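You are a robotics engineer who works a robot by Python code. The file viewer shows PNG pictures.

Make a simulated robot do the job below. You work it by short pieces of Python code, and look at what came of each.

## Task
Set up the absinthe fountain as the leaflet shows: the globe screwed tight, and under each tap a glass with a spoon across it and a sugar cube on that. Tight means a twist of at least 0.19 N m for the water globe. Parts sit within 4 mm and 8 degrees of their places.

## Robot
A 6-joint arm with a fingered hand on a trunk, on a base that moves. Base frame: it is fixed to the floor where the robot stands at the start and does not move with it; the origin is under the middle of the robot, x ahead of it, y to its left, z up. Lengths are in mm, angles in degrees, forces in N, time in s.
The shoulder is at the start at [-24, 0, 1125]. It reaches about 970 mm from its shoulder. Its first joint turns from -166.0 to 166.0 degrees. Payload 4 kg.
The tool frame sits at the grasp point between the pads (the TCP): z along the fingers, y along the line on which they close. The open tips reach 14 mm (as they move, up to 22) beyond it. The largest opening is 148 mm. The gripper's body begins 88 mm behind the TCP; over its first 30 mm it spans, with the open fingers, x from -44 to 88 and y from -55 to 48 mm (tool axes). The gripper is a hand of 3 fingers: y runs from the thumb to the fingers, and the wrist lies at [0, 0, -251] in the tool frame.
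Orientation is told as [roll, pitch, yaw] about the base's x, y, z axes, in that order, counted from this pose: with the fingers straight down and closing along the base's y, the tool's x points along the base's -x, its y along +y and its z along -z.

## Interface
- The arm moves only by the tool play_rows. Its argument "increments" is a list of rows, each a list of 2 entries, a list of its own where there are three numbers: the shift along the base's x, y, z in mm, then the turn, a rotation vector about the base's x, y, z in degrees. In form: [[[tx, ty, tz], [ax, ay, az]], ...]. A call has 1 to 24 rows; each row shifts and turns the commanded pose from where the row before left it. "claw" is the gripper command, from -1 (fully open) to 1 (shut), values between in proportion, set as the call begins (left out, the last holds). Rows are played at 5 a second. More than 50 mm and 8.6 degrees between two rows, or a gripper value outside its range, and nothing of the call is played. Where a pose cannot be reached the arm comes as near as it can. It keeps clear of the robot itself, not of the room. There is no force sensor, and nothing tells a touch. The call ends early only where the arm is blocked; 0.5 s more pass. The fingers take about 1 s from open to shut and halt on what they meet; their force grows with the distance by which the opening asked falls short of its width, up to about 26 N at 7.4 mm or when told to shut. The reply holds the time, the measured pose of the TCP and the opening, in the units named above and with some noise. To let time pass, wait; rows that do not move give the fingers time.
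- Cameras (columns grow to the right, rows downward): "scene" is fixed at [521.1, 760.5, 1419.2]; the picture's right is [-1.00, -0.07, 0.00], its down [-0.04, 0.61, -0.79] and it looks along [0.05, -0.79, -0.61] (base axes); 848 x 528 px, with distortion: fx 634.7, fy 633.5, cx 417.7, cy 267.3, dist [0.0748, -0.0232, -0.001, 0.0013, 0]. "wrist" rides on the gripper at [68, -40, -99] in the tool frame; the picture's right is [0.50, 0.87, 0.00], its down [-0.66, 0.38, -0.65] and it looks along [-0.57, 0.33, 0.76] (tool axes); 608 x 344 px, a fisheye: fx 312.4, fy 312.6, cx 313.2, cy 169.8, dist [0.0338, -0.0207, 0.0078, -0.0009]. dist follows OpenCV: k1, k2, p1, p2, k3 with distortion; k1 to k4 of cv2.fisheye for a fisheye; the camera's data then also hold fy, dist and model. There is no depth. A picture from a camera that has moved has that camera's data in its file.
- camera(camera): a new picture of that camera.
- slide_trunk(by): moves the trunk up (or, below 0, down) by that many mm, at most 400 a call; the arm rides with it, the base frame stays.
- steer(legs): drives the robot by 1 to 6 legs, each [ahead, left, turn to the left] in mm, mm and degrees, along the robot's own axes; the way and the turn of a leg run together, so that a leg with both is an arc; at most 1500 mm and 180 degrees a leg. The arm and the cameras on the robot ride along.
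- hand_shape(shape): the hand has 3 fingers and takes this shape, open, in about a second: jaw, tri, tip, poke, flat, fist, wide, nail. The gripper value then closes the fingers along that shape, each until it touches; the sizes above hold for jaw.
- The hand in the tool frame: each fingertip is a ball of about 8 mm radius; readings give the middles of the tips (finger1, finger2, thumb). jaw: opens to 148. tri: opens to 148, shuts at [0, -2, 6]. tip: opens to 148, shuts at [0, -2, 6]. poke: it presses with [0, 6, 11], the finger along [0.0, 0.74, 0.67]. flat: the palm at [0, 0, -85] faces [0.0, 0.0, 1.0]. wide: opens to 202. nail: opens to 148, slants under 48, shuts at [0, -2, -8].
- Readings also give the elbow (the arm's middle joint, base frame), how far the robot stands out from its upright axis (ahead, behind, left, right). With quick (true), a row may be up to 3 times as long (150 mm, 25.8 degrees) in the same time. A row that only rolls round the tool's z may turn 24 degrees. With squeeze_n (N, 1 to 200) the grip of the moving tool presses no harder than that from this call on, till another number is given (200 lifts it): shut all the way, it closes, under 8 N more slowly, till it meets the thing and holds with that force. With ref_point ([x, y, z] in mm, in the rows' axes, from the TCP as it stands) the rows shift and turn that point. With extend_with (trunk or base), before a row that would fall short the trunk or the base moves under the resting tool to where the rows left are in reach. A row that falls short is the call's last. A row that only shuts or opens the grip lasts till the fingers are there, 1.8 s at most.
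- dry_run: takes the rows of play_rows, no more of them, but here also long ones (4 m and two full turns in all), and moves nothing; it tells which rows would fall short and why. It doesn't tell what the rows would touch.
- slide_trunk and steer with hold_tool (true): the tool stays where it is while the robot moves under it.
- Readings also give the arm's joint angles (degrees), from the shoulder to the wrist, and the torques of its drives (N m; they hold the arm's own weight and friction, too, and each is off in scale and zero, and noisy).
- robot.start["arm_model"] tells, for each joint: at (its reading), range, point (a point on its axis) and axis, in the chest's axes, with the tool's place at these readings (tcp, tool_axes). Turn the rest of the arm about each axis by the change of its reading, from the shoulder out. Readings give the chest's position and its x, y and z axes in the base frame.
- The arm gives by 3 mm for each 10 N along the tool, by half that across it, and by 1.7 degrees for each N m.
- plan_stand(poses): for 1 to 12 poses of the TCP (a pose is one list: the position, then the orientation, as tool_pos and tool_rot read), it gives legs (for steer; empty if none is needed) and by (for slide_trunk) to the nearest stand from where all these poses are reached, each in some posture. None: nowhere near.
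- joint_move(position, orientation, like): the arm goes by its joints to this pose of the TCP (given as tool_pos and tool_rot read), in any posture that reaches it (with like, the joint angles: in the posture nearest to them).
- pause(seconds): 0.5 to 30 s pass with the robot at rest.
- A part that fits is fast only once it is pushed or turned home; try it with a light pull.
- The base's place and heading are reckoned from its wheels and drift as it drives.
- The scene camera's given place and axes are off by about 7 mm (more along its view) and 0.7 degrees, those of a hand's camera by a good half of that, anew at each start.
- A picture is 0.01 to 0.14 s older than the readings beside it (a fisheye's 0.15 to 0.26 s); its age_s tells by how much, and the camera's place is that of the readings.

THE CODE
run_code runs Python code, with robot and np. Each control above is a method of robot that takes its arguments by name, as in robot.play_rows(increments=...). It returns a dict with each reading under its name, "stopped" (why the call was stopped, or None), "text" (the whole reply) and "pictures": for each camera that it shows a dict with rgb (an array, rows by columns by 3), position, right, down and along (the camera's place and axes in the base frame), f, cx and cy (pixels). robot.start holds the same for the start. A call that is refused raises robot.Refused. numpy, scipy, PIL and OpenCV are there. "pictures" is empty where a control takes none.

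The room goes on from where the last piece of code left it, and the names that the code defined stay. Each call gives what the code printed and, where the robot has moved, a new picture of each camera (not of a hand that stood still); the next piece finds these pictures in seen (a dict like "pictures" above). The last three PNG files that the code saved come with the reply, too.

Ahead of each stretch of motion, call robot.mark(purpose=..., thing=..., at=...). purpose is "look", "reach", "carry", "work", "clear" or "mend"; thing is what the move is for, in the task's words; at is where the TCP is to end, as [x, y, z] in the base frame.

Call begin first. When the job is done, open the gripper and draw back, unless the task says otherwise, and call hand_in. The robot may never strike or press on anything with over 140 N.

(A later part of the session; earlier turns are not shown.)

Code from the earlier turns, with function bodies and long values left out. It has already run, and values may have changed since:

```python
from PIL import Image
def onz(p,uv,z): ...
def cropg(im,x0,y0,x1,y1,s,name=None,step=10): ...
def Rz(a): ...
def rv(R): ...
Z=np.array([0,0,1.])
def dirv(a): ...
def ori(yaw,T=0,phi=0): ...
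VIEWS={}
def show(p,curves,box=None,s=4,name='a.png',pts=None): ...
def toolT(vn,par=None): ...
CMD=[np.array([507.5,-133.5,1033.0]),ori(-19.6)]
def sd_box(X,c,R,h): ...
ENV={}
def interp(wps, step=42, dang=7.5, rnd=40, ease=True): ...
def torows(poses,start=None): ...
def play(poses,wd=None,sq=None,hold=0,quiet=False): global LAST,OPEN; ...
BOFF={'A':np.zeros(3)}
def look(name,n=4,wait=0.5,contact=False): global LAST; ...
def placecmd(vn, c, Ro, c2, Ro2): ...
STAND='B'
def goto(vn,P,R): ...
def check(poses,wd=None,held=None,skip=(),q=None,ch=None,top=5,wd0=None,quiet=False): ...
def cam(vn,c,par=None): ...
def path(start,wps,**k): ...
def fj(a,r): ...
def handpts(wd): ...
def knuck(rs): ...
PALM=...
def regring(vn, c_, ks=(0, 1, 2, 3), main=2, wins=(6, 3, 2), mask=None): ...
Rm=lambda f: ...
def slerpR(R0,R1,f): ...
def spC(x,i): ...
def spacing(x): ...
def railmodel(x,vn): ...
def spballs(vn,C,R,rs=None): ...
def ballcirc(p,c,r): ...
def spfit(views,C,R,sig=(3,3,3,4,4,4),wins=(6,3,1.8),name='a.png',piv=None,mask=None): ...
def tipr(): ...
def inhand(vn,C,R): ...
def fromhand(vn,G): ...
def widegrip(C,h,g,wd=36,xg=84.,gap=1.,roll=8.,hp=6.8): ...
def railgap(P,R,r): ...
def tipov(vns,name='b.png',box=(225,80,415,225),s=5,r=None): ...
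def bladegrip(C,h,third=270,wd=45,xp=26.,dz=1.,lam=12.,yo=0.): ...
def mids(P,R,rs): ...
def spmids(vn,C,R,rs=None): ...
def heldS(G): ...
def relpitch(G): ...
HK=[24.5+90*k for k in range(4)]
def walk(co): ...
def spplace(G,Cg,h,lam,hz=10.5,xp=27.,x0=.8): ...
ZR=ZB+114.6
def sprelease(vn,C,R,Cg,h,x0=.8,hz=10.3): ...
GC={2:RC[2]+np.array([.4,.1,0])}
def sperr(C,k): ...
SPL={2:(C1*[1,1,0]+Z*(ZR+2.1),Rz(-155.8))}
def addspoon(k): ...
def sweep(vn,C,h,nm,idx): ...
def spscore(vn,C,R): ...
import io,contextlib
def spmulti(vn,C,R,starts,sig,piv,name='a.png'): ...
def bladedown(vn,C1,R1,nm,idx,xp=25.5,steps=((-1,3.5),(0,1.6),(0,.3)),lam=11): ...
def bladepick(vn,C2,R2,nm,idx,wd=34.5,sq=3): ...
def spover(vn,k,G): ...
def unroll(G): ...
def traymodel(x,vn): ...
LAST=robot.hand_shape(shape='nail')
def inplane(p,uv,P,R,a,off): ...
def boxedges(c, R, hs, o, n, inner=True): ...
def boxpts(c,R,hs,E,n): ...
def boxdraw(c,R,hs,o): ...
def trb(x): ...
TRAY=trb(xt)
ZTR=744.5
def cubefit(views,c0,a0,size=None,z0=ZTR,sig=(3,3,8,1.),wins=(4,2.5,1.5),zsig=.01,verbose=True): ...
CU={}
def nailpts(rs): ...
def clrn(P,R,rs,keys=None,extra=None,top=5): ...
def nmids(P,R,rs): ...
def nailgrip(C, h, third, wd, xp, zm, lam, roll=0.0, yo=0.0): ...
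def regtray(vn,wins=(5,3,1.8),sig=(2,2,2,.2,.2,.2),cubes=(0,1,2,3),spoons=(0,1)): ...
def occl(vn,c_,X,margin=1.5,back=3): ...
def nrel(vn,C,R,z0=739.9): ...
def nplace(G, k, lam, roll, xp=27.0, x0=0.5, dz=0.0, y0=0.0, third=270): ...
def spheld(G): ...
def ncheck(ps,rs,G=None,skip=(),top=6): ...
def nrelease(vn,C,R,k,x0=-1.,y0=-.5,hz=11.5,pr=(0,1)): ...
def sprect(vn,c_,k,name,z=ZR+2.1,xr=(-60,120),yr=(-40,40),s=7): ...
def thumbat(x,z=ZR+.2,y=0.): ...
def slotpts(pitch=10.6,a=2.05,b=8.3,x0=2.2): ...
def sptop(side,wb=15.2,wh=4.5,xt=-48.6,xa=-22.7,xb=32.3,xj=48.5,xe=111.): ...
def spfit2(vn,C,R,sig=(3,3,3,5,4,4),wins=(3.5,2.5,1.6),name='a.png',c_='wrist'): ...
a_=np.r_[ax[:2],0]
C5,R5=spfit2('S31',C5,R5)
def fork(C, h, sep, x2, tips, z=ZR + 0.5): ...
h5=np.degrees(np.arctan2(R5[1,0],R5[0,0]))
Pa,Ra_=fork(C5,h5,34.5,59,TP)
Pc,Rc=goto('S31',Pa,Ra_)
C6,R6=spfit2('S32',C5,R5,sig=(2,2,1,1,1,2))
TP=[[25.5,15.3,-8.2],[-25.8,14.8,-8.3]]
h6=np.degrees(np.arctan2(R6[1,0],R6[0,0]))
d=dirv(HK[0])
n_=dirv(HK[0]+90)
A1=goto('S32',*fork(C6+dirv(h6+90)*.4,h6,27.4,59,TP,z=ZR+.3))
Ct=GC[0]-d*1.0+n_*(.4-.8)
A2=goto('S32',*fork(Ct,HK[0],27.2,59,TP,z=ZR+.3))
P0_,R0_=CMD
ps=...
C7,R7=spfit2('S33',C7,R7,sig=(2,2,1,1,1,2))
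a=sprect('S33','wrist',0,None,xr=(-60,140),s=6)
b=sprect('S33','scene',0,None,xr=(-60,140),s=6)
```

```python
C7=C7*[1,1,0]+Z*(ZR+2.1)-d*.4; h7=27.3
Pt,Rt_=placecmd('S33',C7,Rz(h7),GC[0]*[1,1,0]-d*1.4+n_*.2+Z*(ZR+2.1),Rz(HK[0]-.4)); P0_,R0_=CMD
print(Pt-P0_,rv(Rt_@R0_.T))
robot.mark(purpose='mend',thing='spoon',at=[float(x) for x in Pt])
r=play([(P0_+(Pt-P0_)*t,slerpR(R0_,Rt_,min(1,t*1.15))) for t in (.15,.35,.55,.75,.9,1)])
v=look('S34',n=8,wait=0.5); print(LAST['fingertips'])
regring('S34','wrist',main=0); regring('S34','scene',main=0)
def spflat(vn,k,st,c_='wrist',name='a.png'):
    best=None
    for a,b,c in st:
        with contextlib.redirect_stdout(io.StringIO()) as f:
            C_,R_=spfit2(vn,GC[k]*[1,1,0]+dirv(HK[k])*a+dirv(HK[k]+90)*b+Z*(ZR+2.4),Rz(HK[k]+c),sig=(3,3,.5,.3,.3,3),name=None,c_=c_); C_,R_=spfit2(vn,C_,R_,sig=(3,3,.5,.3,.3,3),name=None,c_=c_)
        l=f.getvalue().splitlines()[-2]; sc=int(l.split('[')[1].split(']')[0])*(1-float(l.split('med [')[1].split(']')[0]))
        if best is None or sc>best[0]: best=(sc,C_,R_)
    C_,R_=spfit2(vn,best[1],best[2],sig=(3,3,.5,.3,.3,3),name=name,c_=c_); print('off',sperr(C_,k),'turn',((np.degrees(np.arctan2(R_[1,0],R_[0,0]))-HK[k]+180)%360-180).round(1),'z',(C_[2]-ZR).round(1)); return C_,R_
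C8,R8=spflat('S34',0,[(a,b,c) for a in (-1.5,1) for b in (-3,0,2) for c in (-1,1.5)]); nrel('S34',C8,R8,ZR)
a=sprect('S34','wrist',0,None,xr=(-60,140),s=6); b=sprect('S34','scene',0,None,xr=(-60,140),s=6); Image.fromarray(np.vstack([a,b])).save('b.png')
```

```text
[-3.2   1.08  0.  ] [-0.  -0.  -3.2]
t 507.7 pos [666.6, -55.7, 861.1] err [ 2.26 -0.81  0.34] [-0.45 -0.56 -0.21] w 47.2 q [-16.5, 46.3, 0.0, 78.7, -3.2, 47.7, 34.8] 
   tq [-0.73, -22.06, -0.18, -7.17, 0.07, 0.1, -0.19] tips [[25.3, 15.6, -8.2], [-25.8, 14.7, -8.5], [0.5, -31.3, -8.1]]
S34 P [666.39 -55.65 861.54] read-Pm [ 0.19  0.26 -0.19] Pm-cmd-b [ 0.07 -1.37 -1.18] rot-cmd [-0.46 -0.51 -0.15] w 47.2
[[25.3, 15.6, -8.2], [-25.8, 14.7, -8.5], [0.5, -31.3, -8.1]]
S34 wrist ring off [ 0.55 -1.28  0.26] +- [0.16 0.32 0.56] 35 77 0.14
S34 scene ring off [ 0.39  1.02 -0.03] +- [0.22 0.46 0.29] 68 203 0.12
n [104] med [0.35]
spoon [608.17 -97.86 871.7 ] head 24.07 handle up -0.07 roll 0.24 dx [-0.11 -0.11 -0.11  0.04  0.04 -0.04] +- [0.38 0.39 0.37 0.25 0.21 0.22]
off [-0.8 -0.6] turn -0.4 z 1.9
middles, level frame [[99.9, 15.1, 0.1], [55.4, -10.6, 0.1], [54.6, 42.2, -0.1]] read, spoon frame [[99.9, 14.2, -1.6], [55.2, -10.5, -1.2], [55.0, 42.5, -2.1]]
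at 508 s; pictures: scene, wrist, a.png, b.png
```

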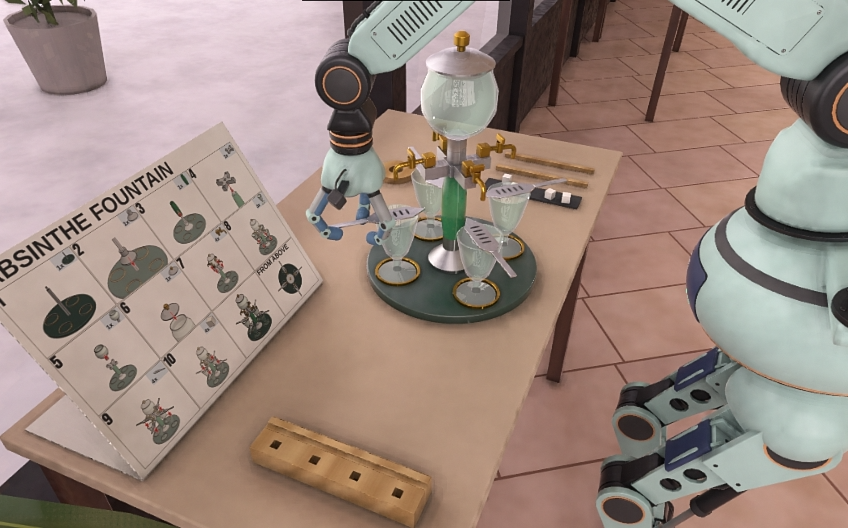

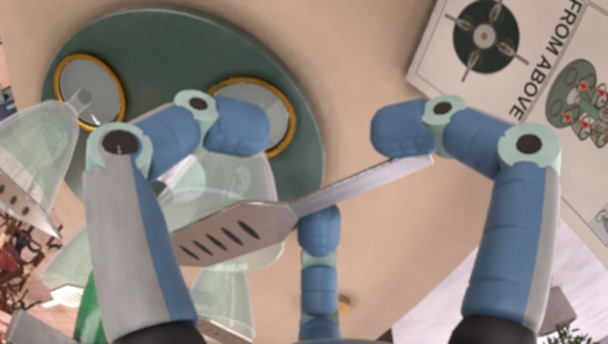

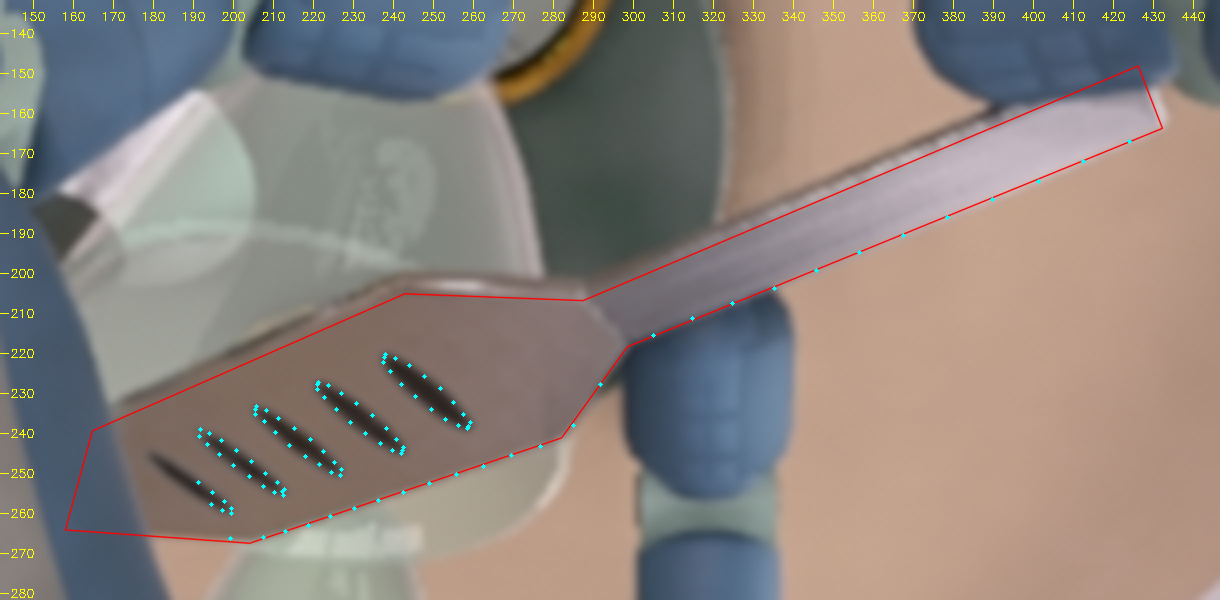

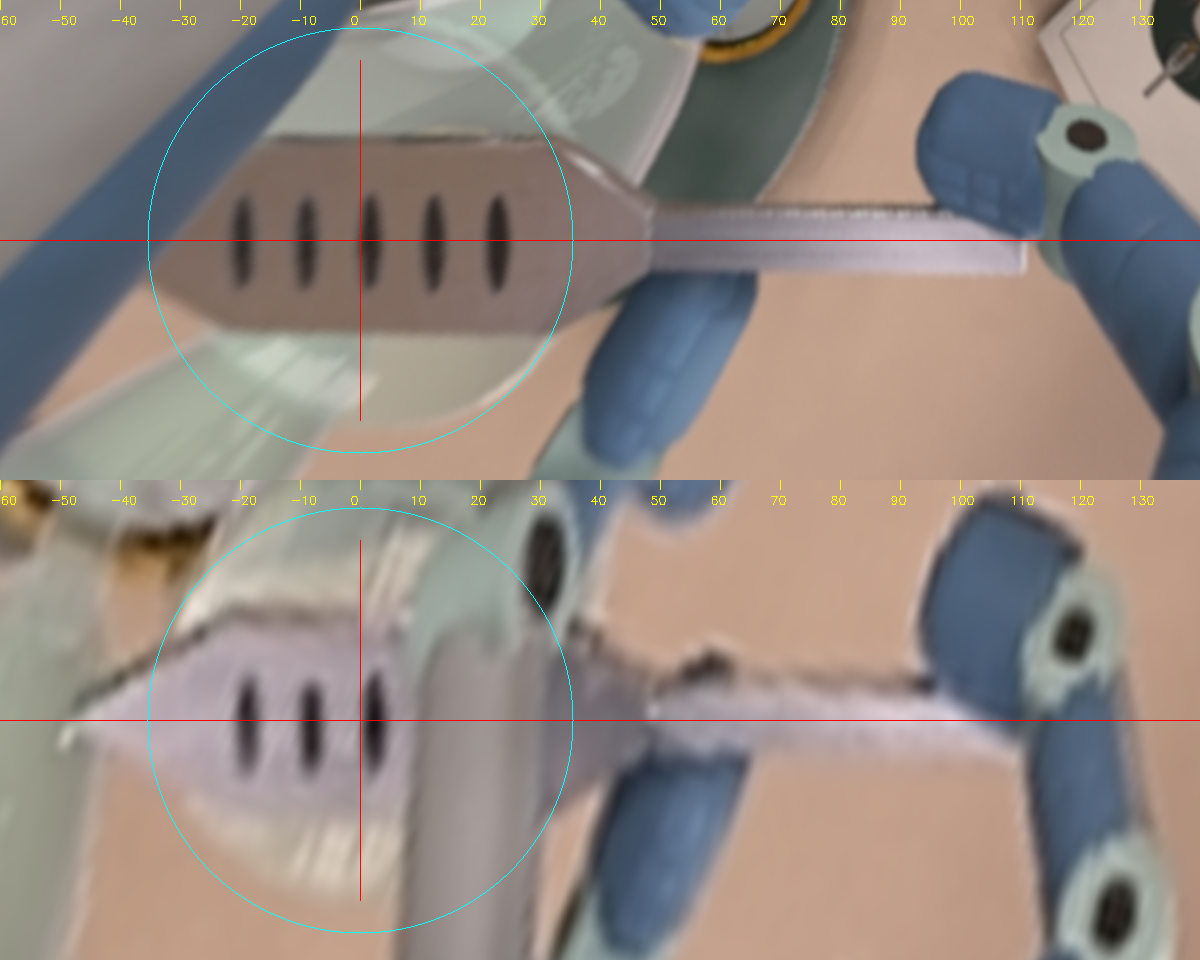

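```python
SPL[0]=(C8*[1,1,0]+Z*(ZR+2.1),R8); addspoon(0)
print(CU,TRAY)
```

```text
{0: array([ 408.21, -436.28,  -21.65,   16.3 ,  744.5 ]), 1: array([ 393.59, -401.24,  -21.3 ,   15.83,  744.5 ]), 2: array([ 323.81, -380.35,  -37.78,   15.83,  744.5 ]), 3: array([ 293.3 , -367.77,  -12.62,   15.73,  744.5 ])} (array([ 358.67, -400.91,  742.2 ]), array([[ 0.94,  0.34,  0.  ],
       [-0.34,  0.94, -0.  ],
       [-0.  ,  0.  ,  1.  ]]), array([99.91, 21.8 ,  2.3 ]))
at 508 s; pictures: none, as the robot has not moved
```

```python
for r_ in (16,19,24,30): print(r_,[np.round(fj(a,r_),1).tolist() for a in (30,150,270)])
def cubeR(h,third,th,roll=0.):
    up=np.tan(np.radians(th))*dirv(h)+np.tan(np.radians(roll))*dirv(h+90)
    return ori(h+{270:90,30:-150}[third],np.degrees(np.arctan(np.linalg.norm(up))),np.degrees(np.arctan2(up[1],up[0])))
def clrj(P,R,wd,keys,top=4):
    H=np.vstack([handpts(wd),PALM,knuck([8+wd/2]*3)]); X=H[:,:3]@R.T+P; o=[]
    for k in keys: e=ENV[k]; d_=e[0](X,*e[1:])-H[:,3]; j=d_.argmin(); o.append((round(float(d_[j]),1),k,H[j,:3].round(0).tolist()))
    return sorted(o)[:top]
for th in (10,13,16,19,22,26,30):
    R_=cubeR(HK[1],270,th); m=mids(np.zeros(3),R_,[18.4,18.4,16]); c=GC[1]*[1,1,0]+Z*(ZR+2.1+8)
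    P_=c*[1,1,0]-R_[:,2]*6*[1,1,0]+Z*(ZR+2.1+10.8-m[2,2])
    print(th,'pair over spoon',(m[0,2]-m[2,2]+10.8).round(1),clrj(P_,R_,19,('t1','globe','lid','crossA','crossB'),3),clrj(P_,R_,28,('t1',),1))
```

```text
16 [[[46.8, -40.8], [33.8, -11.8]], [[46.8, -40.8], [33.8, -11.8]], [[51.4, -40.9], [29.6, -17.6]]]
19 [[[49.0, -41.5], [36.7, -12.3]], [[49.0, -41.5], [36.7, -12.3]], [[53.8, -41.6], [32.4, -18.2]]]
24 [[[52.7, -42.5], [41.5, -13.2]], [[52.7, -42.5], [41.5, -13.2]], [[57.3, -42.7], [36.8, -18.9]]]
30 [[[56.0, -43.5], [46.2, -13.9]], [[56.0, -43.5], [46.2, -13.9]], [[59.2, -43.5], [40.7, -18.4]]]
10 pair over spoon 15.2 [(5.3, 't1', [0.0, 36.0, -99.0]), (22.9, 'globe', [0.0, 48.0, -118.0]), (28.0, 'crossB', [36.0, 21.0, -27.0])] [(5.3, 't1', [0.0, 36.0, -99.0])]
13 pair over spoon 16.5 [(8.5, 't1', [0.0, 43.0, -86.0]), (29.0, 'crossB', [25.0, 27.0, -22.0]), (29.0, 'globe', [0.0, 48.0, -118.0])] [(8.5, 't1', [0.0, 43.0, -86.0])]
16 pair over spoon 17.7 [(12.6, 't1', [0.0, 43.0, -86.0]), (29.9, 'crossB', [33.0, 19.0, -19.0]), (34.4, 'globe', [0.0, 36.0, -99.0])] [(12.6, 't1', [0.0, 43.0, -86.0])]
19 pair over spoon 19.0 [(17.2, 't1', [0.0, 43.0, -86.0]), (30.8, 'crossB', [33.0, 19.0, -19.0]), (39.3, 'globe', [0.0, 36.0, -99.0])] [(17.2, 't1', [0.0, 43.0, -86.0])]
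22 pair over spoon 20.2 [(21.6, 't1', [36.0, 21.0, -27.0]), (31.6, 'crossB', [31.0, 18.0, -12.0]), (44.5, 'globe', [0.0, 36.0, -99.0])] [(21.9, 't1', [0.0, 48.0, -88.0])]
26 pair over spoon 21.8 [(20.7, 't1', [33.0, 19.0, -19.0]), (32.3, 'crossB', [31.0, 18.0, -12.0]), (51.7, 'globe', [0.0, 36.0, -99.0])] [(23.4, 't1', [22.0, 25.0, -18.0])]
30 pair over spoon 23.4 [(19.3, 't1', [18.0, 23.0, -17.0]), (32.9, 'crossB', [29.0, 30.0, -4.0]), (58.8, 'globe', [0.0, 48.0, -88.0])] [(21.7, 't1', [22.0, 25.0, -18.0])]
at 508 s; pictures: none, as the robot has not moved
```

```python
def cubegrip(c,tdir,th=7.,hz=11.,z0=ZTR,dl=1.8,r=17.):
    # thumb on the face that looks along tdir, its middle hz over the surface
    R=cubeR(tdir,270,th); m=mids(np.zeros(3),R,[r]*3)
    return np.array([c[0],c[1],0])-dirv(tdir)*dl-R[:,2]*6*[1,1,0]+Z*(z0+hz-m[2,2]),R
Pg,Rg=cubegrip(CU[1],CU[1][2]+270); print(Pg)
Ph,Rh=Pg+Z*48-BOFF[STAND]+[1,1.2,-.7],Rg
P0_,R0_=CMD; h8=np.degrees(np.arctan2(R8[1,0],R8[0,0]))
B1=goto('S34',*fork(C8+n_*1.85,h8,32.,58.3,TP,z=ZR+.6))
pre=[(P0_+(B1[0]-P0_)*.55,slerpR(R0_,B1[1],.55)),B1,(B1[0]+Z*9,B1[1]),(B1[0]+Z*28+d*2,B1[1])]
print(B1[0]-P0_,rv(B1[1]@R0_.T))
wps=[(a_+dirv(8)*195+Z*925,ori(242,0,0)),(a_+dirv(-20)*205+Z*932,ori(258,0,0)),(a_+dirv(-55)*225+Z*928,ori(285,0,0)),(a_+dirv(-95)*260+Z*870,ori(320,4,250)),(Ph,Rh)]
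ps=pre+path(pre[-1],wps,step=46,dang=7.8,rnd=45)
qs=ncheck(ps,[30.6]*3,top=9); print(np.c_[np.array([p_[0] for p_ in ps]),qs[1:]].round(0))
```

```text
[ 393.97 -400.24  763.53]
[-0.58 -1.86  0.4 ] [0.18 0.21 9.18]
n 20 ikerr 0.2 qend [  32.   43.    0.  100.   18.   35. -135.] maxdq [ 4.  2.  0.  8.  3.  5. 14.] min|J6| 35.0 nH 324
  clear [('sb0', (-3.0, 0, 22)), ('sh0', (-1.9, 0, 23)), ('g0', (11.5, 0, 22)), ('t0', (23.1, 1, 204)), ('sh3', (31.8, 13, 11)), ('lid', (36.6, 1, 330)), ('globe', (40.3, 1, 330)), ('cu0', (46.2, 19, 35)), ('cu1', (47.6, 19, 35))]
[[ 664.  -56.  861.  -16.   46.    0.   78.   -2.   48.   29.]
 [ 664.  -57.  861.  -16.   46.    0.   78.   -2.   49.   25.]
 [ 664.  -57.  870.  -16.   46.    0.   78.   -2.   49.   25.]
 [ 666.  -56.  889.  -16.   44.    0.   78.   -2.   52.   25.]
 [ 679.  -73.  900.  -15.   45.    0.   73.   -2.   55.   24.]
 [ 701. -105.  918.  -12.   47.    0.   65.   -2.   60.   21.]
 [ 710. -145.  927.   -9.   49.    0.   59.   -1.   64.   13.]
 [ 709. -188.  930.   -5.   51.    0.   56.   -1.   66.    1.]
 [ 700. -225.  931.   -2.   51.    0.   55.   -0.   66.  -10.]
 [ 683. -258.  930.    1.   50.    0.   57.    0.   65.  -20.]
 [ 666. -290.  929.    4.   49.    0.   59.    1.   64.  -31.]
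 [ 645. -318.  926.    7.   48.    0.   62.    1.   62.  -42.]
 [ 617. -338.  917.   11.   46.    0.   67.    3.   59.  -53.]
 [ 584. -354.  904.   14.   44.    0.   74.    4.   55.  -65.]
 [ 552. -370.  892.   17.   43.    0.   79.    6.   51.  -77.]
 [ 520. -386.  879.   20.   43.    0.   83.    8.   49.  -89.]
 [ 485. -396.  863.   24.   42.    0.   87.   10.   45. -102.]
 [ 448. -399.  842.   27.   42.    0.   93.   13.   41. -115.]
 [ 410. -399.  819.   30.   43.    0.   98.   16.   37. -129.]
 [ 393. -399.  809.   32.   43.    0.  100.   18.   35. -135.]]
at 508 s; pictures: none, as the robot has not moved
```

```python
B1=goto('S34',*fork(C8+n_*1.85,h8,32.,56.3,TP,z=ZR+.6))
pre=[(P0_+(B1[0]-P0_)*.55,slerpR(R0_,B1[1],.55)),B1,(B1[0]+Z*9,B1[1]),(B1[0]+Z*28+d*2,B1[1])]
ps=pre+path(pre[-1],wps,step=46,dang=7.8,rnd=45)
robot.mark(purpose='clear',thing='spoon',at=[float(x) for x in pre[-1][0]])
rows=torows(ps); print(len(rows))
robot.mark(purpose='reach',thing='sugar cube',at=[float(x) for x in Ph])
r=play(ps)
LAST=robot.hand_shape(shape='jaw'); OPEN=148; print(LAST['stopped'],LAST['fingertips'])
v=look('K1',n=8,wait=0.5)
regtray('K1',spoons=()); regring('K1','scene',main=0)
p=cam('K1','wrist')
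Image.fromarray(cropg(p['rgb'],120,40,520,260,3)).save('a.png')
sprect('K1','scene',0,'b.png');
```

```text
20
t 512.6 pos [394.7, -399.5, 809.7] err [ 1.73 -0.26  0.47] [ 0.39 -0.37 -0.5 ] w 47.2 q [32.2, 43.5, 0.0, 99.5, 18.4, 35.6, -135.6] 
   tq [1.11, -20.32, -0.26, -5.29, 0.02, 0.11, -0.04] tips [[25.3, 15.6, -8.2], [-25.8, 14.7, -8.5], [0.5, -31.3, -8.1]]
None [[69.3, 41.2, 5.8], [-69.9, 41.4, 5.1], [0.5, -80.0, 6.7]]
K1 P [ 394.43 -400.02  810.23] read-Pm [ 0.71  1.24 -0.17] Pm-cmd-b [-0.78 -1.4  -0.86] rot-cmd [ 0.42 -0.21 -0.43] w 147.7
n [110] med [0.19]
K1 view off [-1.7  -1.69  1.01 -0.16 -0.11 -0.05] +- [0.21 0.19 0.3  0.16 0.14 0.09]
K1 scene ring off [ 0.37  1.   -0.03] +- [0.22 0.46 0.29] 68 202 0.12
at 514 s; pictures: scene, wrist, a.png, b.png
```

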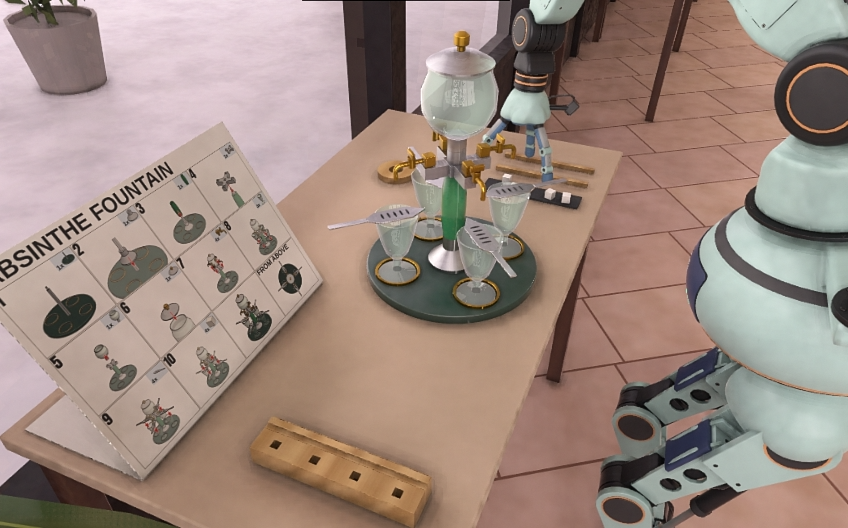

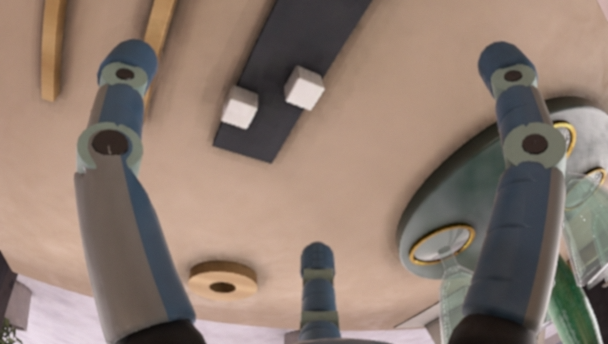

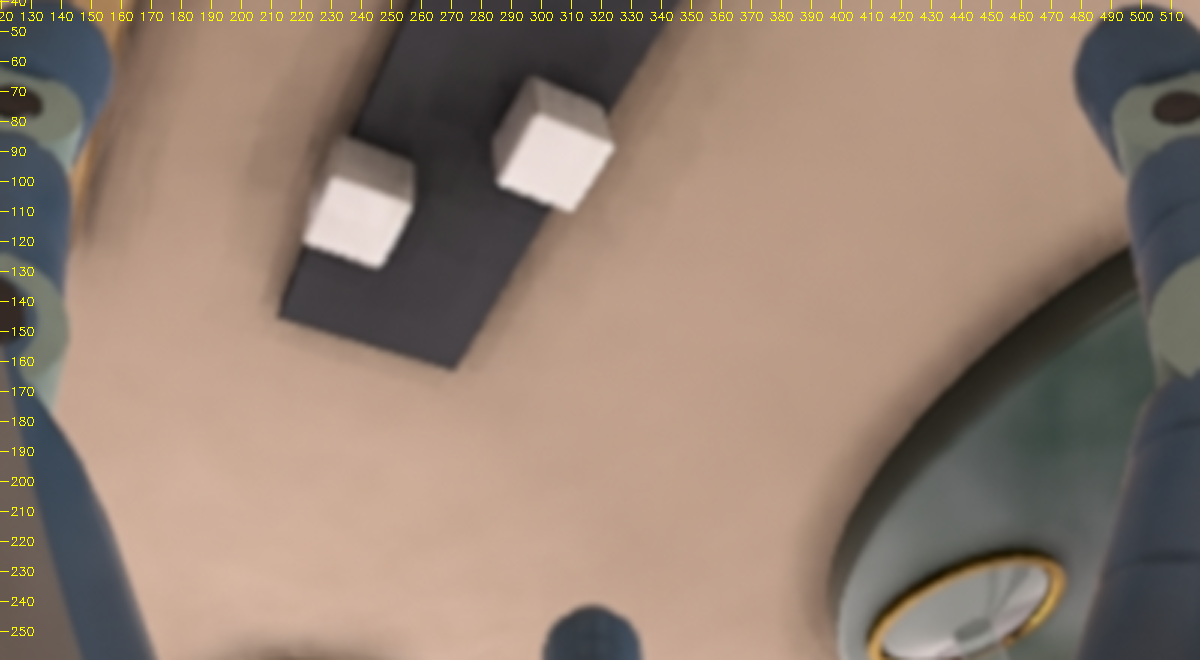

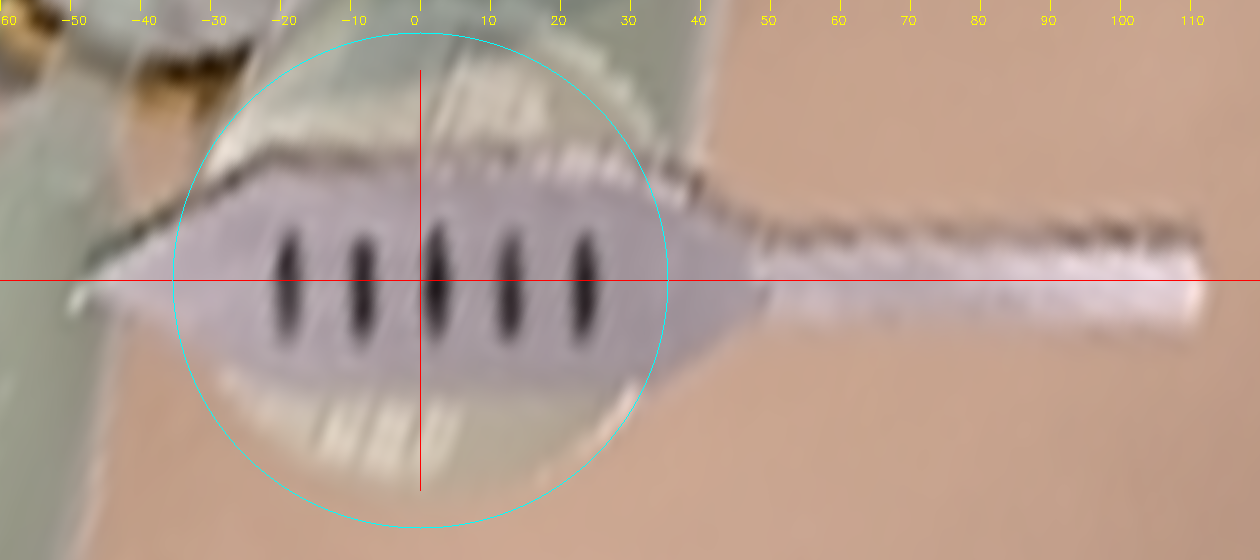

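```python
def cubemeas(vn,i):
    x,b,uv=cubefit([(vn,'wrist',1)],CU[i][:2],CU[i][2],size=15.85); print('cube',i,x); CU[i]=x; ENV['cu%d'%i]=(sd_box,*b); return x
cubemeas('K1',1); cubemeas('K1',0)
Pg,Rg=cubegrip(CU[1],CU[1][2]+270); Pc,Rc=goto('K1',Pg,Rg); P0_,R0_=CMD
ps=[(Pc+(P0_-Pc)*[a,a,0]+Z*z_,slerpR(Rc,R0_,a)) for a,z_ in ((.7,44),(.4,38),(.1,31),(0,24),(0,17),(0,9),(0,3),(0,0))]
check(ps,wd=32,wd0=148,skip=('table',)); print(clrj(Pg,Rg,32,('cu0','cu1','tray')))
```

```text
n [44] med [0.15]
cube 1 [ 393.71 -401.22  -20.76   15.85  744.5 ]
n [33] med [0.21]
cube 0 [ 408.47 -436.35  -20.69   15.85  744.5 ]
n 8 ikerr 0.1 qend [  31.   49.    0.   98.   19.   31. -137.] maxdq [0. 1. 0. 0. 1. 1. 0.] min|J6| 31.0
  clear [('tray', (-0.7, 7, 35)), ('cu1', (2.9, 6, 35)), ('cu0', (6.6, 7, 34)), ('cu2', (29.2, 7, 7)), ('rails', (32.7, 0, 35))]
[(-0.4, 'tray', [-0.0, -26.0, 6.0]), (6.2, 'cu1', [-0.0, -26.0, 6.0]), (8.0, 'cu0', [-0.0, -26.0, 6.0])]
at 514 s; pictures: none, as the robot has not moved
```

```python
Pg,Rg=cubegrip(CU[1],CU[1][2]+270,th=6,hz=11.6); Pc,Rc=goto('K1',Pg,Rg); P0_,R0_=CMD
ps=[(Pc+(P0_-Pc)*[a,a,0]+Z*z_,slerpR(Rc,R0_,a)) for a,z_ in ((.7,44),(.4,38),(.1,31),(0,24),(0,17),(0,9),(0,3),(0,0))]
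robot.mark(purpose='reach',thing='sugar cube',at=[float(x) for x in Pc])
r=play(ps,wd=32,sq=20)
v=look('K2',n=8,wait=0.5)
regtray('K2',spoons=())
def cuberel(vn,c,Rc_):
    P,Rt=toolT(vn); m=np.array(VIEWS[vn]['last']['fingertips'])@Rt.T+P; n=mids(P,Rt,np.linalg.norm(np.array(VIEWS[vn]['last']['fingertips'])[:,:2],axis=1))
    print('middles from cube centre',((m-c)@Rc_).round(1).tolist(),'nominal',((n-c)@Rc_).round(1).tolist())
c1=np.array([CU[1][0],CU[1][1],ZTR+7.92]); Rc1=Rz(CU[1][2]+270); cuberel('K2',c1,Rc1)
p=cam('K2','wrist'); show(p,boxdraw(c1,Rc1,np.full(3,7.92),p['position']),box=[200,60,440,240],s=5);
```

```text
t 516.1 pos [396.3, -401.6, 764.1] err [ 1.63 -2.85  2.27] [ 0.01 -0.44 -0.73] w 37.7 q [31.0, 49.0, 0.0, 98.1, 18.1, 30.3, -135.5] 
   tq [-0.52, -19.32, -0.42, -3.73, 0.5, 0.96, -0.06] tips [[22.3, 13.1, 6.5], [-21.7, 11.8, 6.0], [0.6, -32.9, 6.9]]
K2 P [ 395.25 -402.42  762.36] read-Pm [ 1.06 -0.43  0.  ] Pm-cmd-b [-2.03 -5.52 -1.54] rot-cmd [ 0.03 -0.5  -0.7 ] w 35.2
n [54] med [0.11]
K2 view off [-0.57 -1.66  0.88 -0.08 -0.09  0.07] +- [0.09 0.08 0.14 0.15 0.12 0.09]
middles from cube centre [[3.2, -3.7, 14.3], [1.4, 6.2, 13.9], [30.7, 1.8, 2.6]] nominal [[-1.8, -3.1, 5.1], [-1.7, 5.6, 5.1], [30.6, 1.2, 1.8]]
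at 517 s; pictures: scene, wrist, a.png
```

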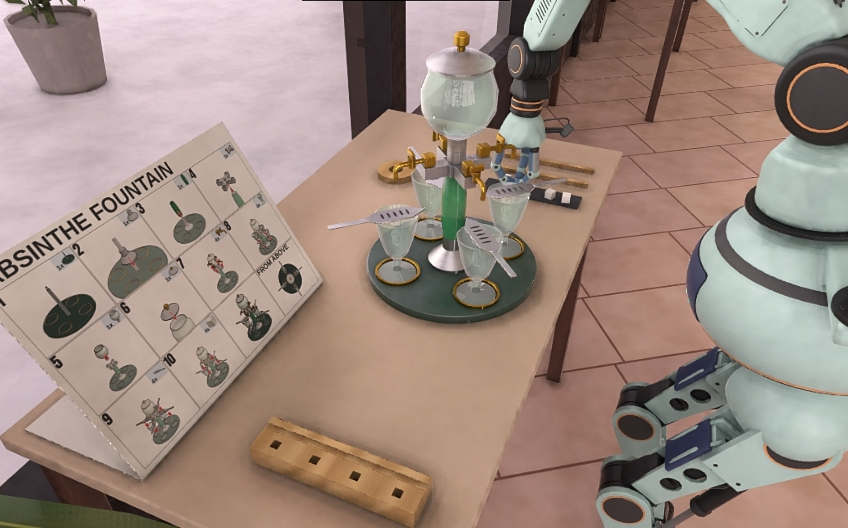

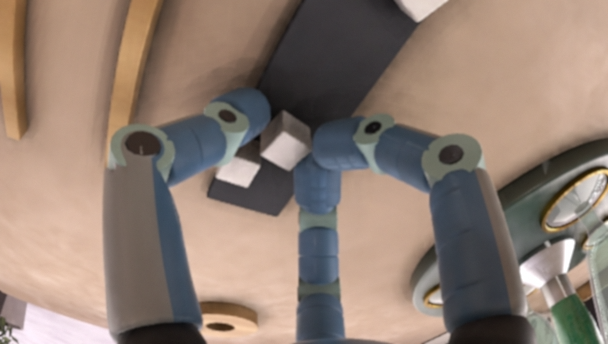

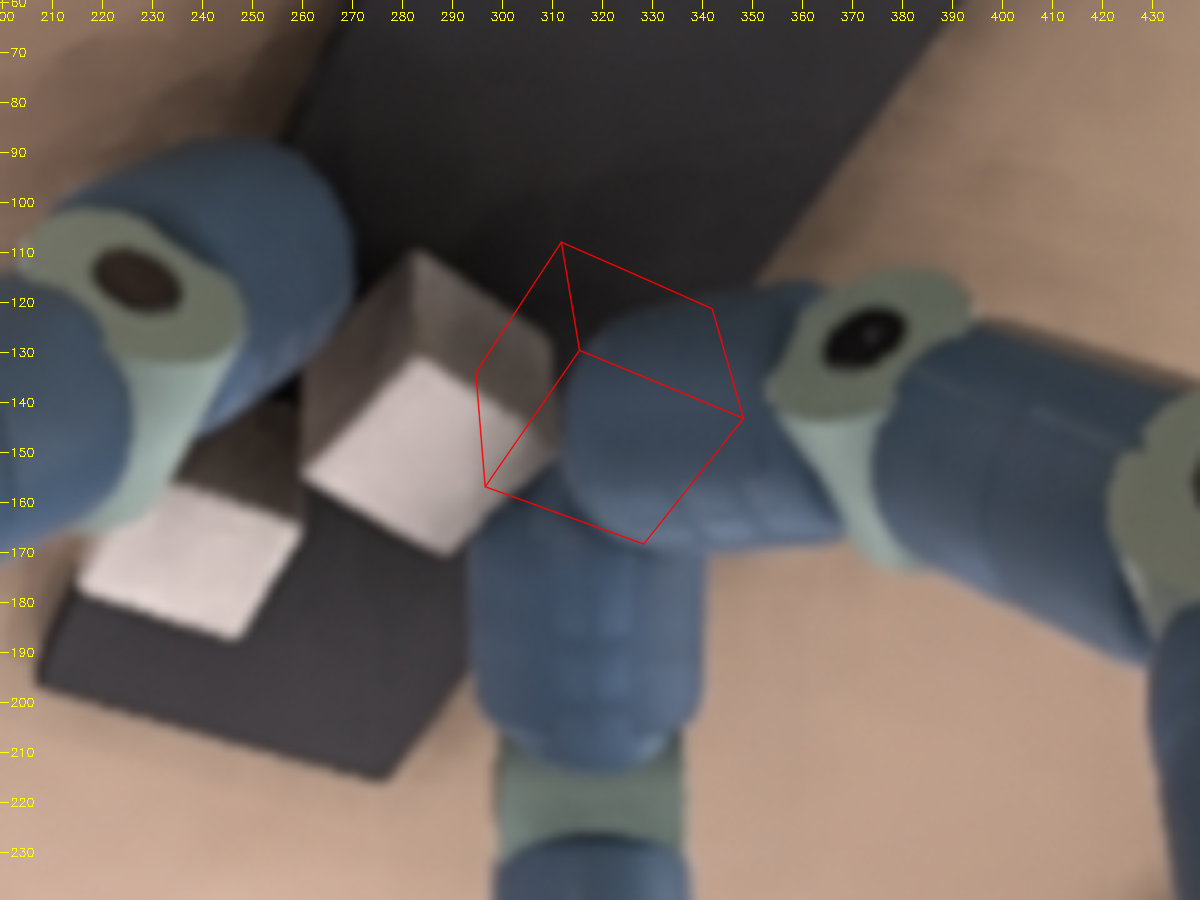

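```python
P0_,R0_=CMD
robot.mark(purpose='mend',thing='sugar cube',at=[float(x) for x in P0_+Z*5])
r=play([(P0_+Z*3,R0_),(P0_+Z*5,R0_)],wd=48,hold=2)
v=look('K3',n=8,wait=0.5); print(LAST['fingertips'])
regtray('K3',spoons=(),cubes=(0,2))
p=cam('K3','wrist'); Image.fromarray(cropg(p['rgb'],200,60,440,240,5)).save('b.png')
def cubefind(vn,i,c0,rng=(-4,0,4),angs=(-12,0,12),name='a.png'):
    best=None; p=cam(vn,'wrist')
    for dx in rng:
        for dy in rng:
            for da in angs:
                with contextlib.redirect_stdout(io.StringIO()) as f:
                    try: x,b,uv=cubefit([(vn,'wrist',1)],np.array(c0[:2])+[dx,dy],c0[2]+da,size=15.85)
                    except Exception: continue
                l=f.getvalue().splitlines()[-1]; sc=int(l.split('[')[1].split(']')[0])*(1-float(l.split('med [')[1].split(']')[0]))
                if best is None or sc>best[0]: best=(sc,x,b,uv)
    sc,x,b,uv=best; print('cube',i,x,'score',round(sc,1)); CU[i]=x; ENV['cu%d'%i]=(sd_box,*b)
    if name: show(p,boxdraw(*b,p['position']),s=10,name=name,pts=uv[0])
    return x
cubefind('K3',1,np.r_[CU[1][:2]+dirv(249)[:2]*12,CU[1][2]])
```

```text
t 517.6 pos [397.1, -399.2, 768.1] err [ 2.43 -0.45  1.27] [ 0.23 -0.42 -0.73] w 48.3 q [30.9, 48.5, 0.0, 98.4, 18.2, 30.8, -135.5] 
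   tq [1.45, -20.3, -0.25, -5.44, 0.08, 0.28, -0.17] tips [[27.9, 16.0, 5.7], [-26.9, 16.1, 6.6], [0.5, -31.7, 6.4]]
K3 P [ 396.44 -398.9   768.15] read-Pm [ 0.75 -0.36  0.07] Pm-cmd-b [-0.33 -0.49 -0.4 ] rot-cmd [ 0.22 -0.45 -0.69] w 48.4
[[27.9, 16.0, 5.7], [-26.9, 16.1, 6.6], [0.5, -31.7, 6.4]]
n [54] med [0.08]
K3 view off [-0.86 -1.76  0.19 -0.07 -0.06  0.08] +- [0.11 0.1  0.17 0.15 0.13 0.08]
cube 1 [ 395.22 -412.73  -39.13   15.85  744.5 ] score 11.6
at 518 s; pictures: scene, wrist, b.png, a.png
```

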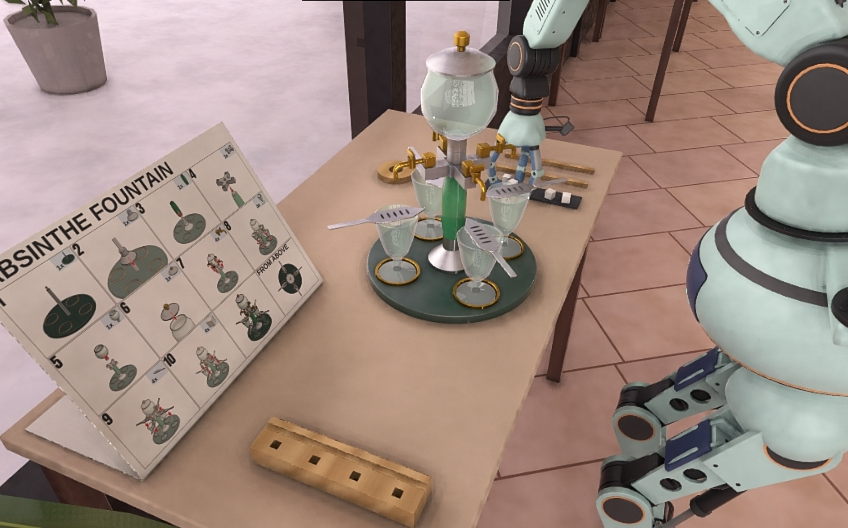

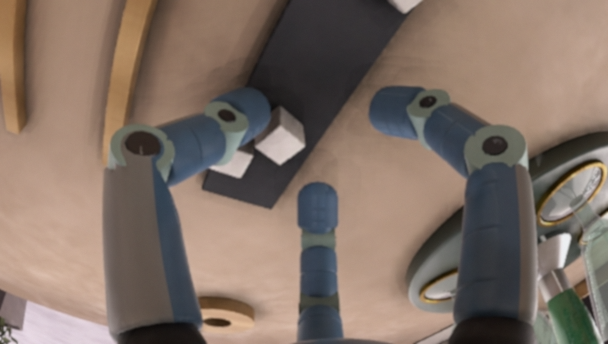

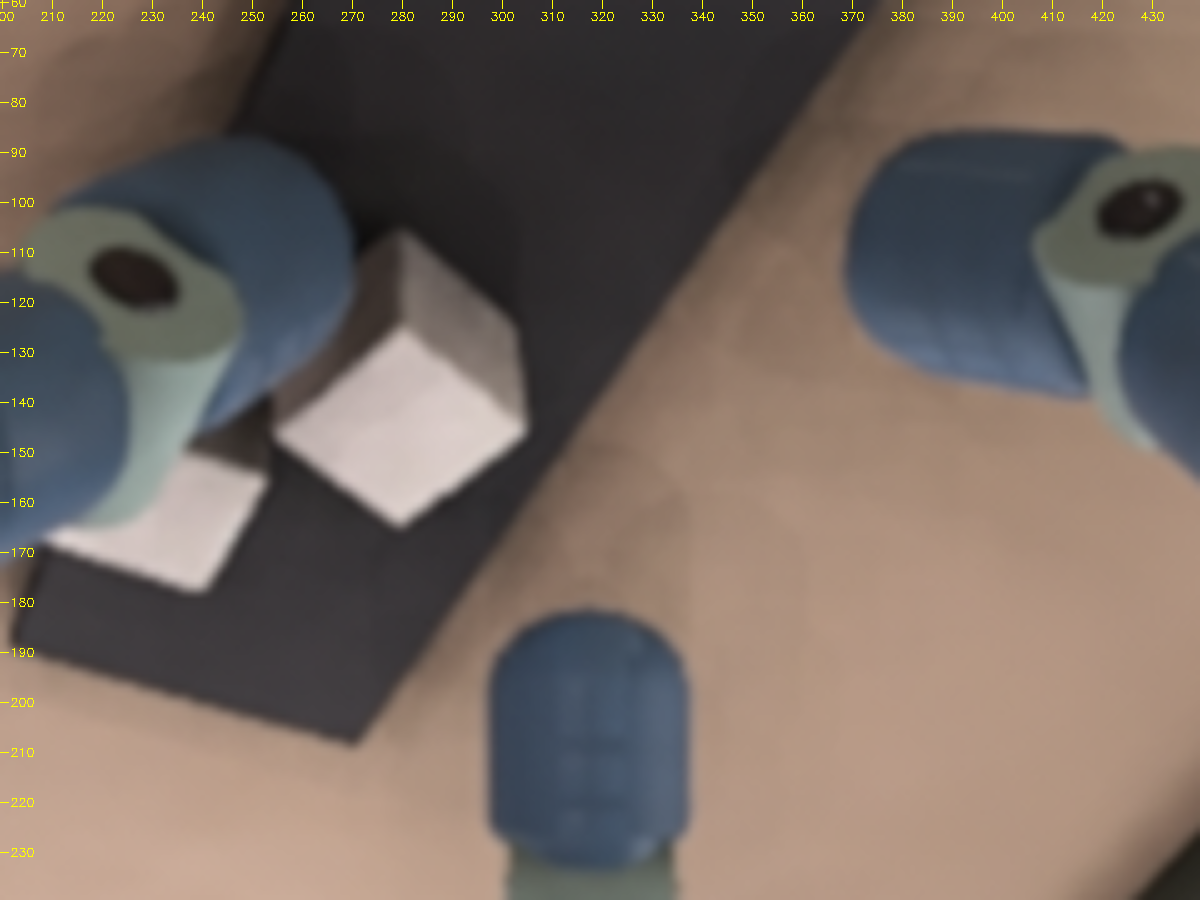

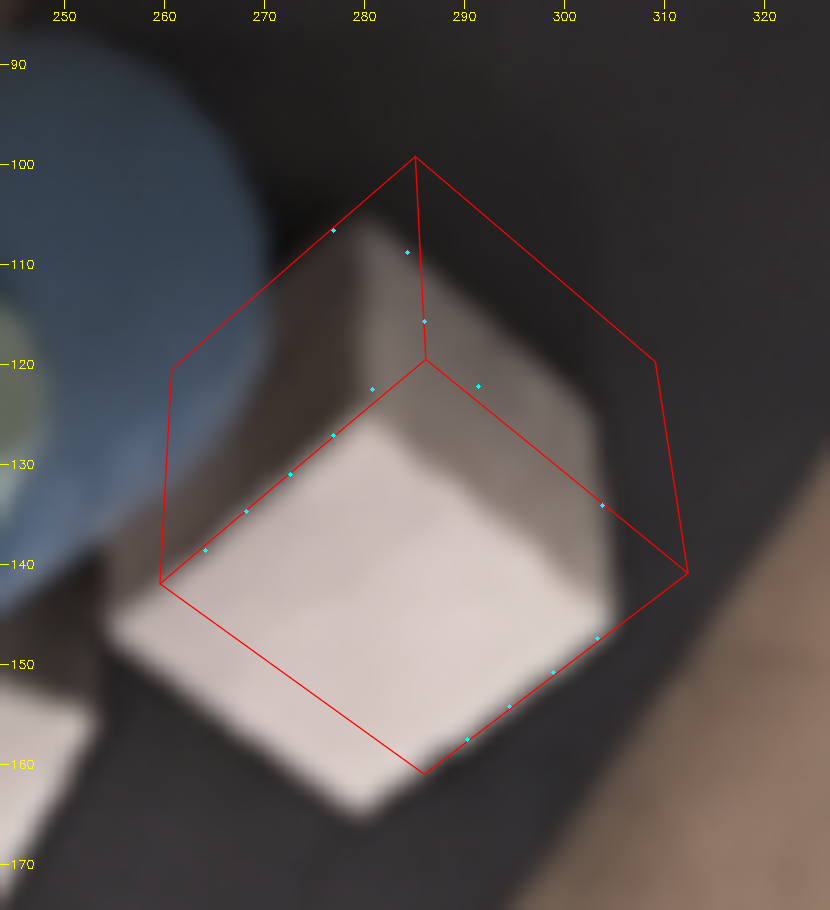

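```python
def cubefrom(vn,i,uvs):
    q=onz(cam(vn,'wrist'),np.array(uvs,float),ZTR+15.85); c=q.mean(0); e=np.roll(q,-1,0)-q; a=np.degrees(np.angle(np.exp(4j*np.arctan2(e[:,1],e[:,0])).sum())/4); print(c,a,np.linalg.norm(e,axis=1))
    return cubefind(vn,i,np.r_[c[:2],a],rng=(0,),angs=(0,))
cubefrom('K3',1,[(280,125),(305,146),(279.5,165.5),(254,147)])
print(CU[0],np.hypot(*(CU[0][:2]-CU[1][:2])),np.degrees(np.arctan2(*(CU[0][:2]-CU[1][:2])[::-1])))
P3,R3=toolT('K3'); print(P3,mids(P3,R3,[32]*3))
for k in range(4):
    td=(CU[1][2]+90*k)%360; Pg,Rg=cubegrip(CU[1],td,th=5,hz=12); print(round(td,1),[clrj(Pg,Rg,w_,('cu0',))[0] for w_ in (18,26,32)])
```

```text
[ 398.2  -415.17  760.35] -39.818153425184455 [15.53 15.72 15.53 15.91]
cube 1 [ 398.09 -415.21  -40.34   15.85  744.5 ] score 32.4
[ 408.47 -436.35  -20.69   15.85  744.5 ] 23.557696333831185 -63.85728100567637
[ 395.28 -399.55  768.35] [[ 375.3  -374.22  763.94]
 [ 427.08 -393.99  764.14]
 [ 384.18 -428.72  759.06]]
319.7 [(-8.3, 'cu0', [-0.0, -22.0, 0.0]), (-9.3, 'cu0', [-0.0, -23.0, 6.0]), (-10.3, 'cu0', [-0.0, -26.0, 6.0])]
49.7 [(-11.8, 'cu0', [17.0, 10.0, 6.0]), (-11.6, 'cu0', [20.0, 12.0, 6.0]), (-11.5, 'cu0', [23.0, 13.0, 6.0])]
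139.7 [(-6.2, 'cu0', [-17.0, 10.0, 6.0]), (-6.9, 'cu0', [-20.0, 12.0, 6.0]), (-6.5, 'cu0', [-23.0, 13.0, 6.0])]
229.7 [(3.0, 'cu0', [-17.0, 10.0, 6.0]), (3.8, 'cu0', [-20.0, 12.0, 6.0]), (4.4, 'cu0', [-23.0, 13.0, 6.0])]
at 518 s; pictures: a.png
```

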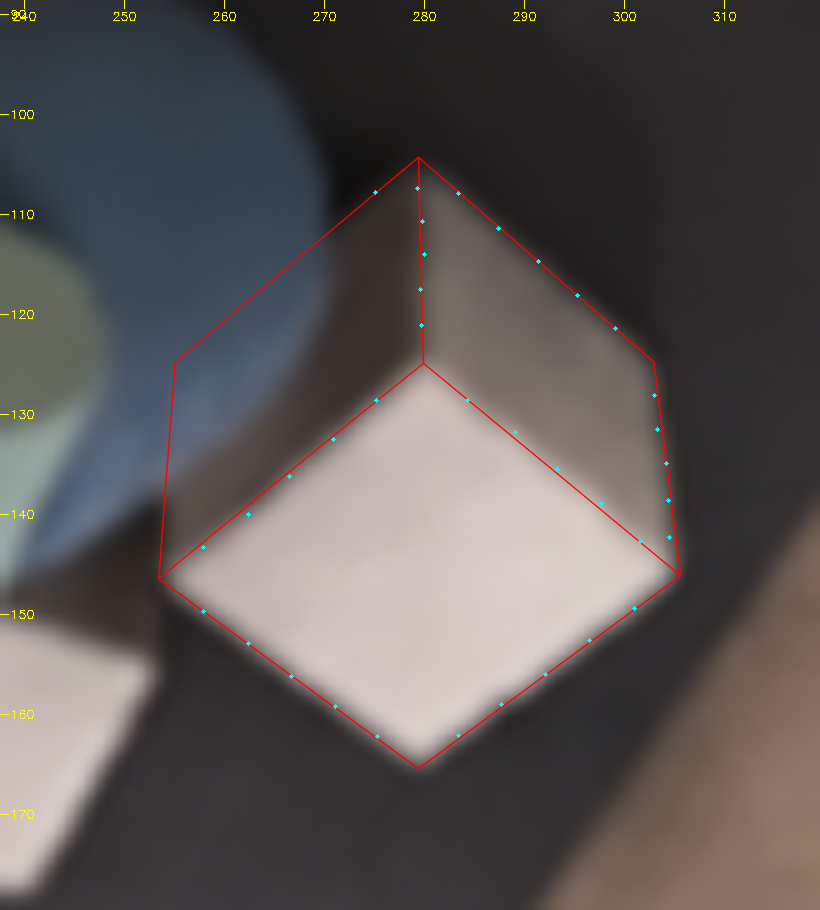

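```python
td=(CU[1][2]+270)%360
Pg,Rg=cubegrip(CU[1],td,th=5.5,hz=12.3); Pc,Rc=goto('K3',Pg,Rg); P0_,R0_=CMD
ps=[(P0_+(Pc+Z*2.5-P0_)*t,slerpR(R0_,Rc,t)) for t in (.3,.68,1)]
check(ps,wd=48,wd0=48,skip=('table',)); print(Pc-P0_)
robot.mark(purpose='reach',thing='sugar cube',at=[float(x) for x in Pc])
r=play(ps,quiet=True)
r=play([(Pc+Z*2,Rc),(Pc+Z*.8,Rc),(Pc,Rc)],wd=30)
v=look('K4',n=8,wait=0.5); print(LAST['fingertips'])
regtray('K4',spoons=(),cubes=(0,1,2))
c1=np.array([CU[1][0],CU[1][1],ZTR+7.92]); Rc1=Rz(td); cuberel('K4',c1,Rc1)
p=cam('K4','wrist'); show(p,boxdraw(c1,Rc1,np.full(3,7.92),p['position']),box=[200,60,440,240],s=5);
```

```text
n 3 ikerr 0.2 qend [  31.   49.    0.   97.   18.   30. -117.] maxdq [0. 0. 0. 1. 1. 0. 7.] min|J6| 30.0
  clear [('tray', (3.9, 1, 35)), ('cu1', (4.7, 0, 35)), ('cu0', (7.5, 0, 35)), ('rails', (31.5, 2, 34)), ('cu2', (32.9, 0, 9))]
[  3.58 -14.73  -3.94]
t 520.9 pos [400.6, -413.8, 763.8] err [ 2.34 -0.32  0.91] [ 0.55 -0.62 -0.3 ] w 31.7 q [31.8, 49.6, 0.0, 96.4, 19.4, 30.5, -118.3] 
   tq [1.56, -21.38, -0.33, -5.28, 0.12, 0.1, -0.13] tips [[20.3, 12.2, 5.5], [-20.3, 11.1, 5.8], [-0.6, -23.1, 6.0]]
K4 P [ 400.2  -414.33  764.51] read-Pm [ 0.43  0.98 -0.71] Pm-cmd-b [-0.08 -1.5   0.03] rot-cmd [ 0.57 -0.63 -0.24] w 30.5
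[[19.9, 11.0, 6.2], [-20.3, 11.1, 5.8], [-0.6, -23.1, 6.0]]
n [53] med [0.21]
K4 view off [-1.56 -0.9   1.16 -0.31 -0.21  0.06] +- [0.23 0.08 0.25 0.16 0.16 0.09]
middles from cube centre [[-12.4, -20.5, 8.2], [-12.8, 19.7, 8.6], [21.4, 0.3, 4.9]] nominal [[-12.8, -20.3, 8.4], [-13.3, 19.4, 8.5], [21.4, -0.3, 4.9]]
at 521 s; pictures: scene, wrist, a.png
```

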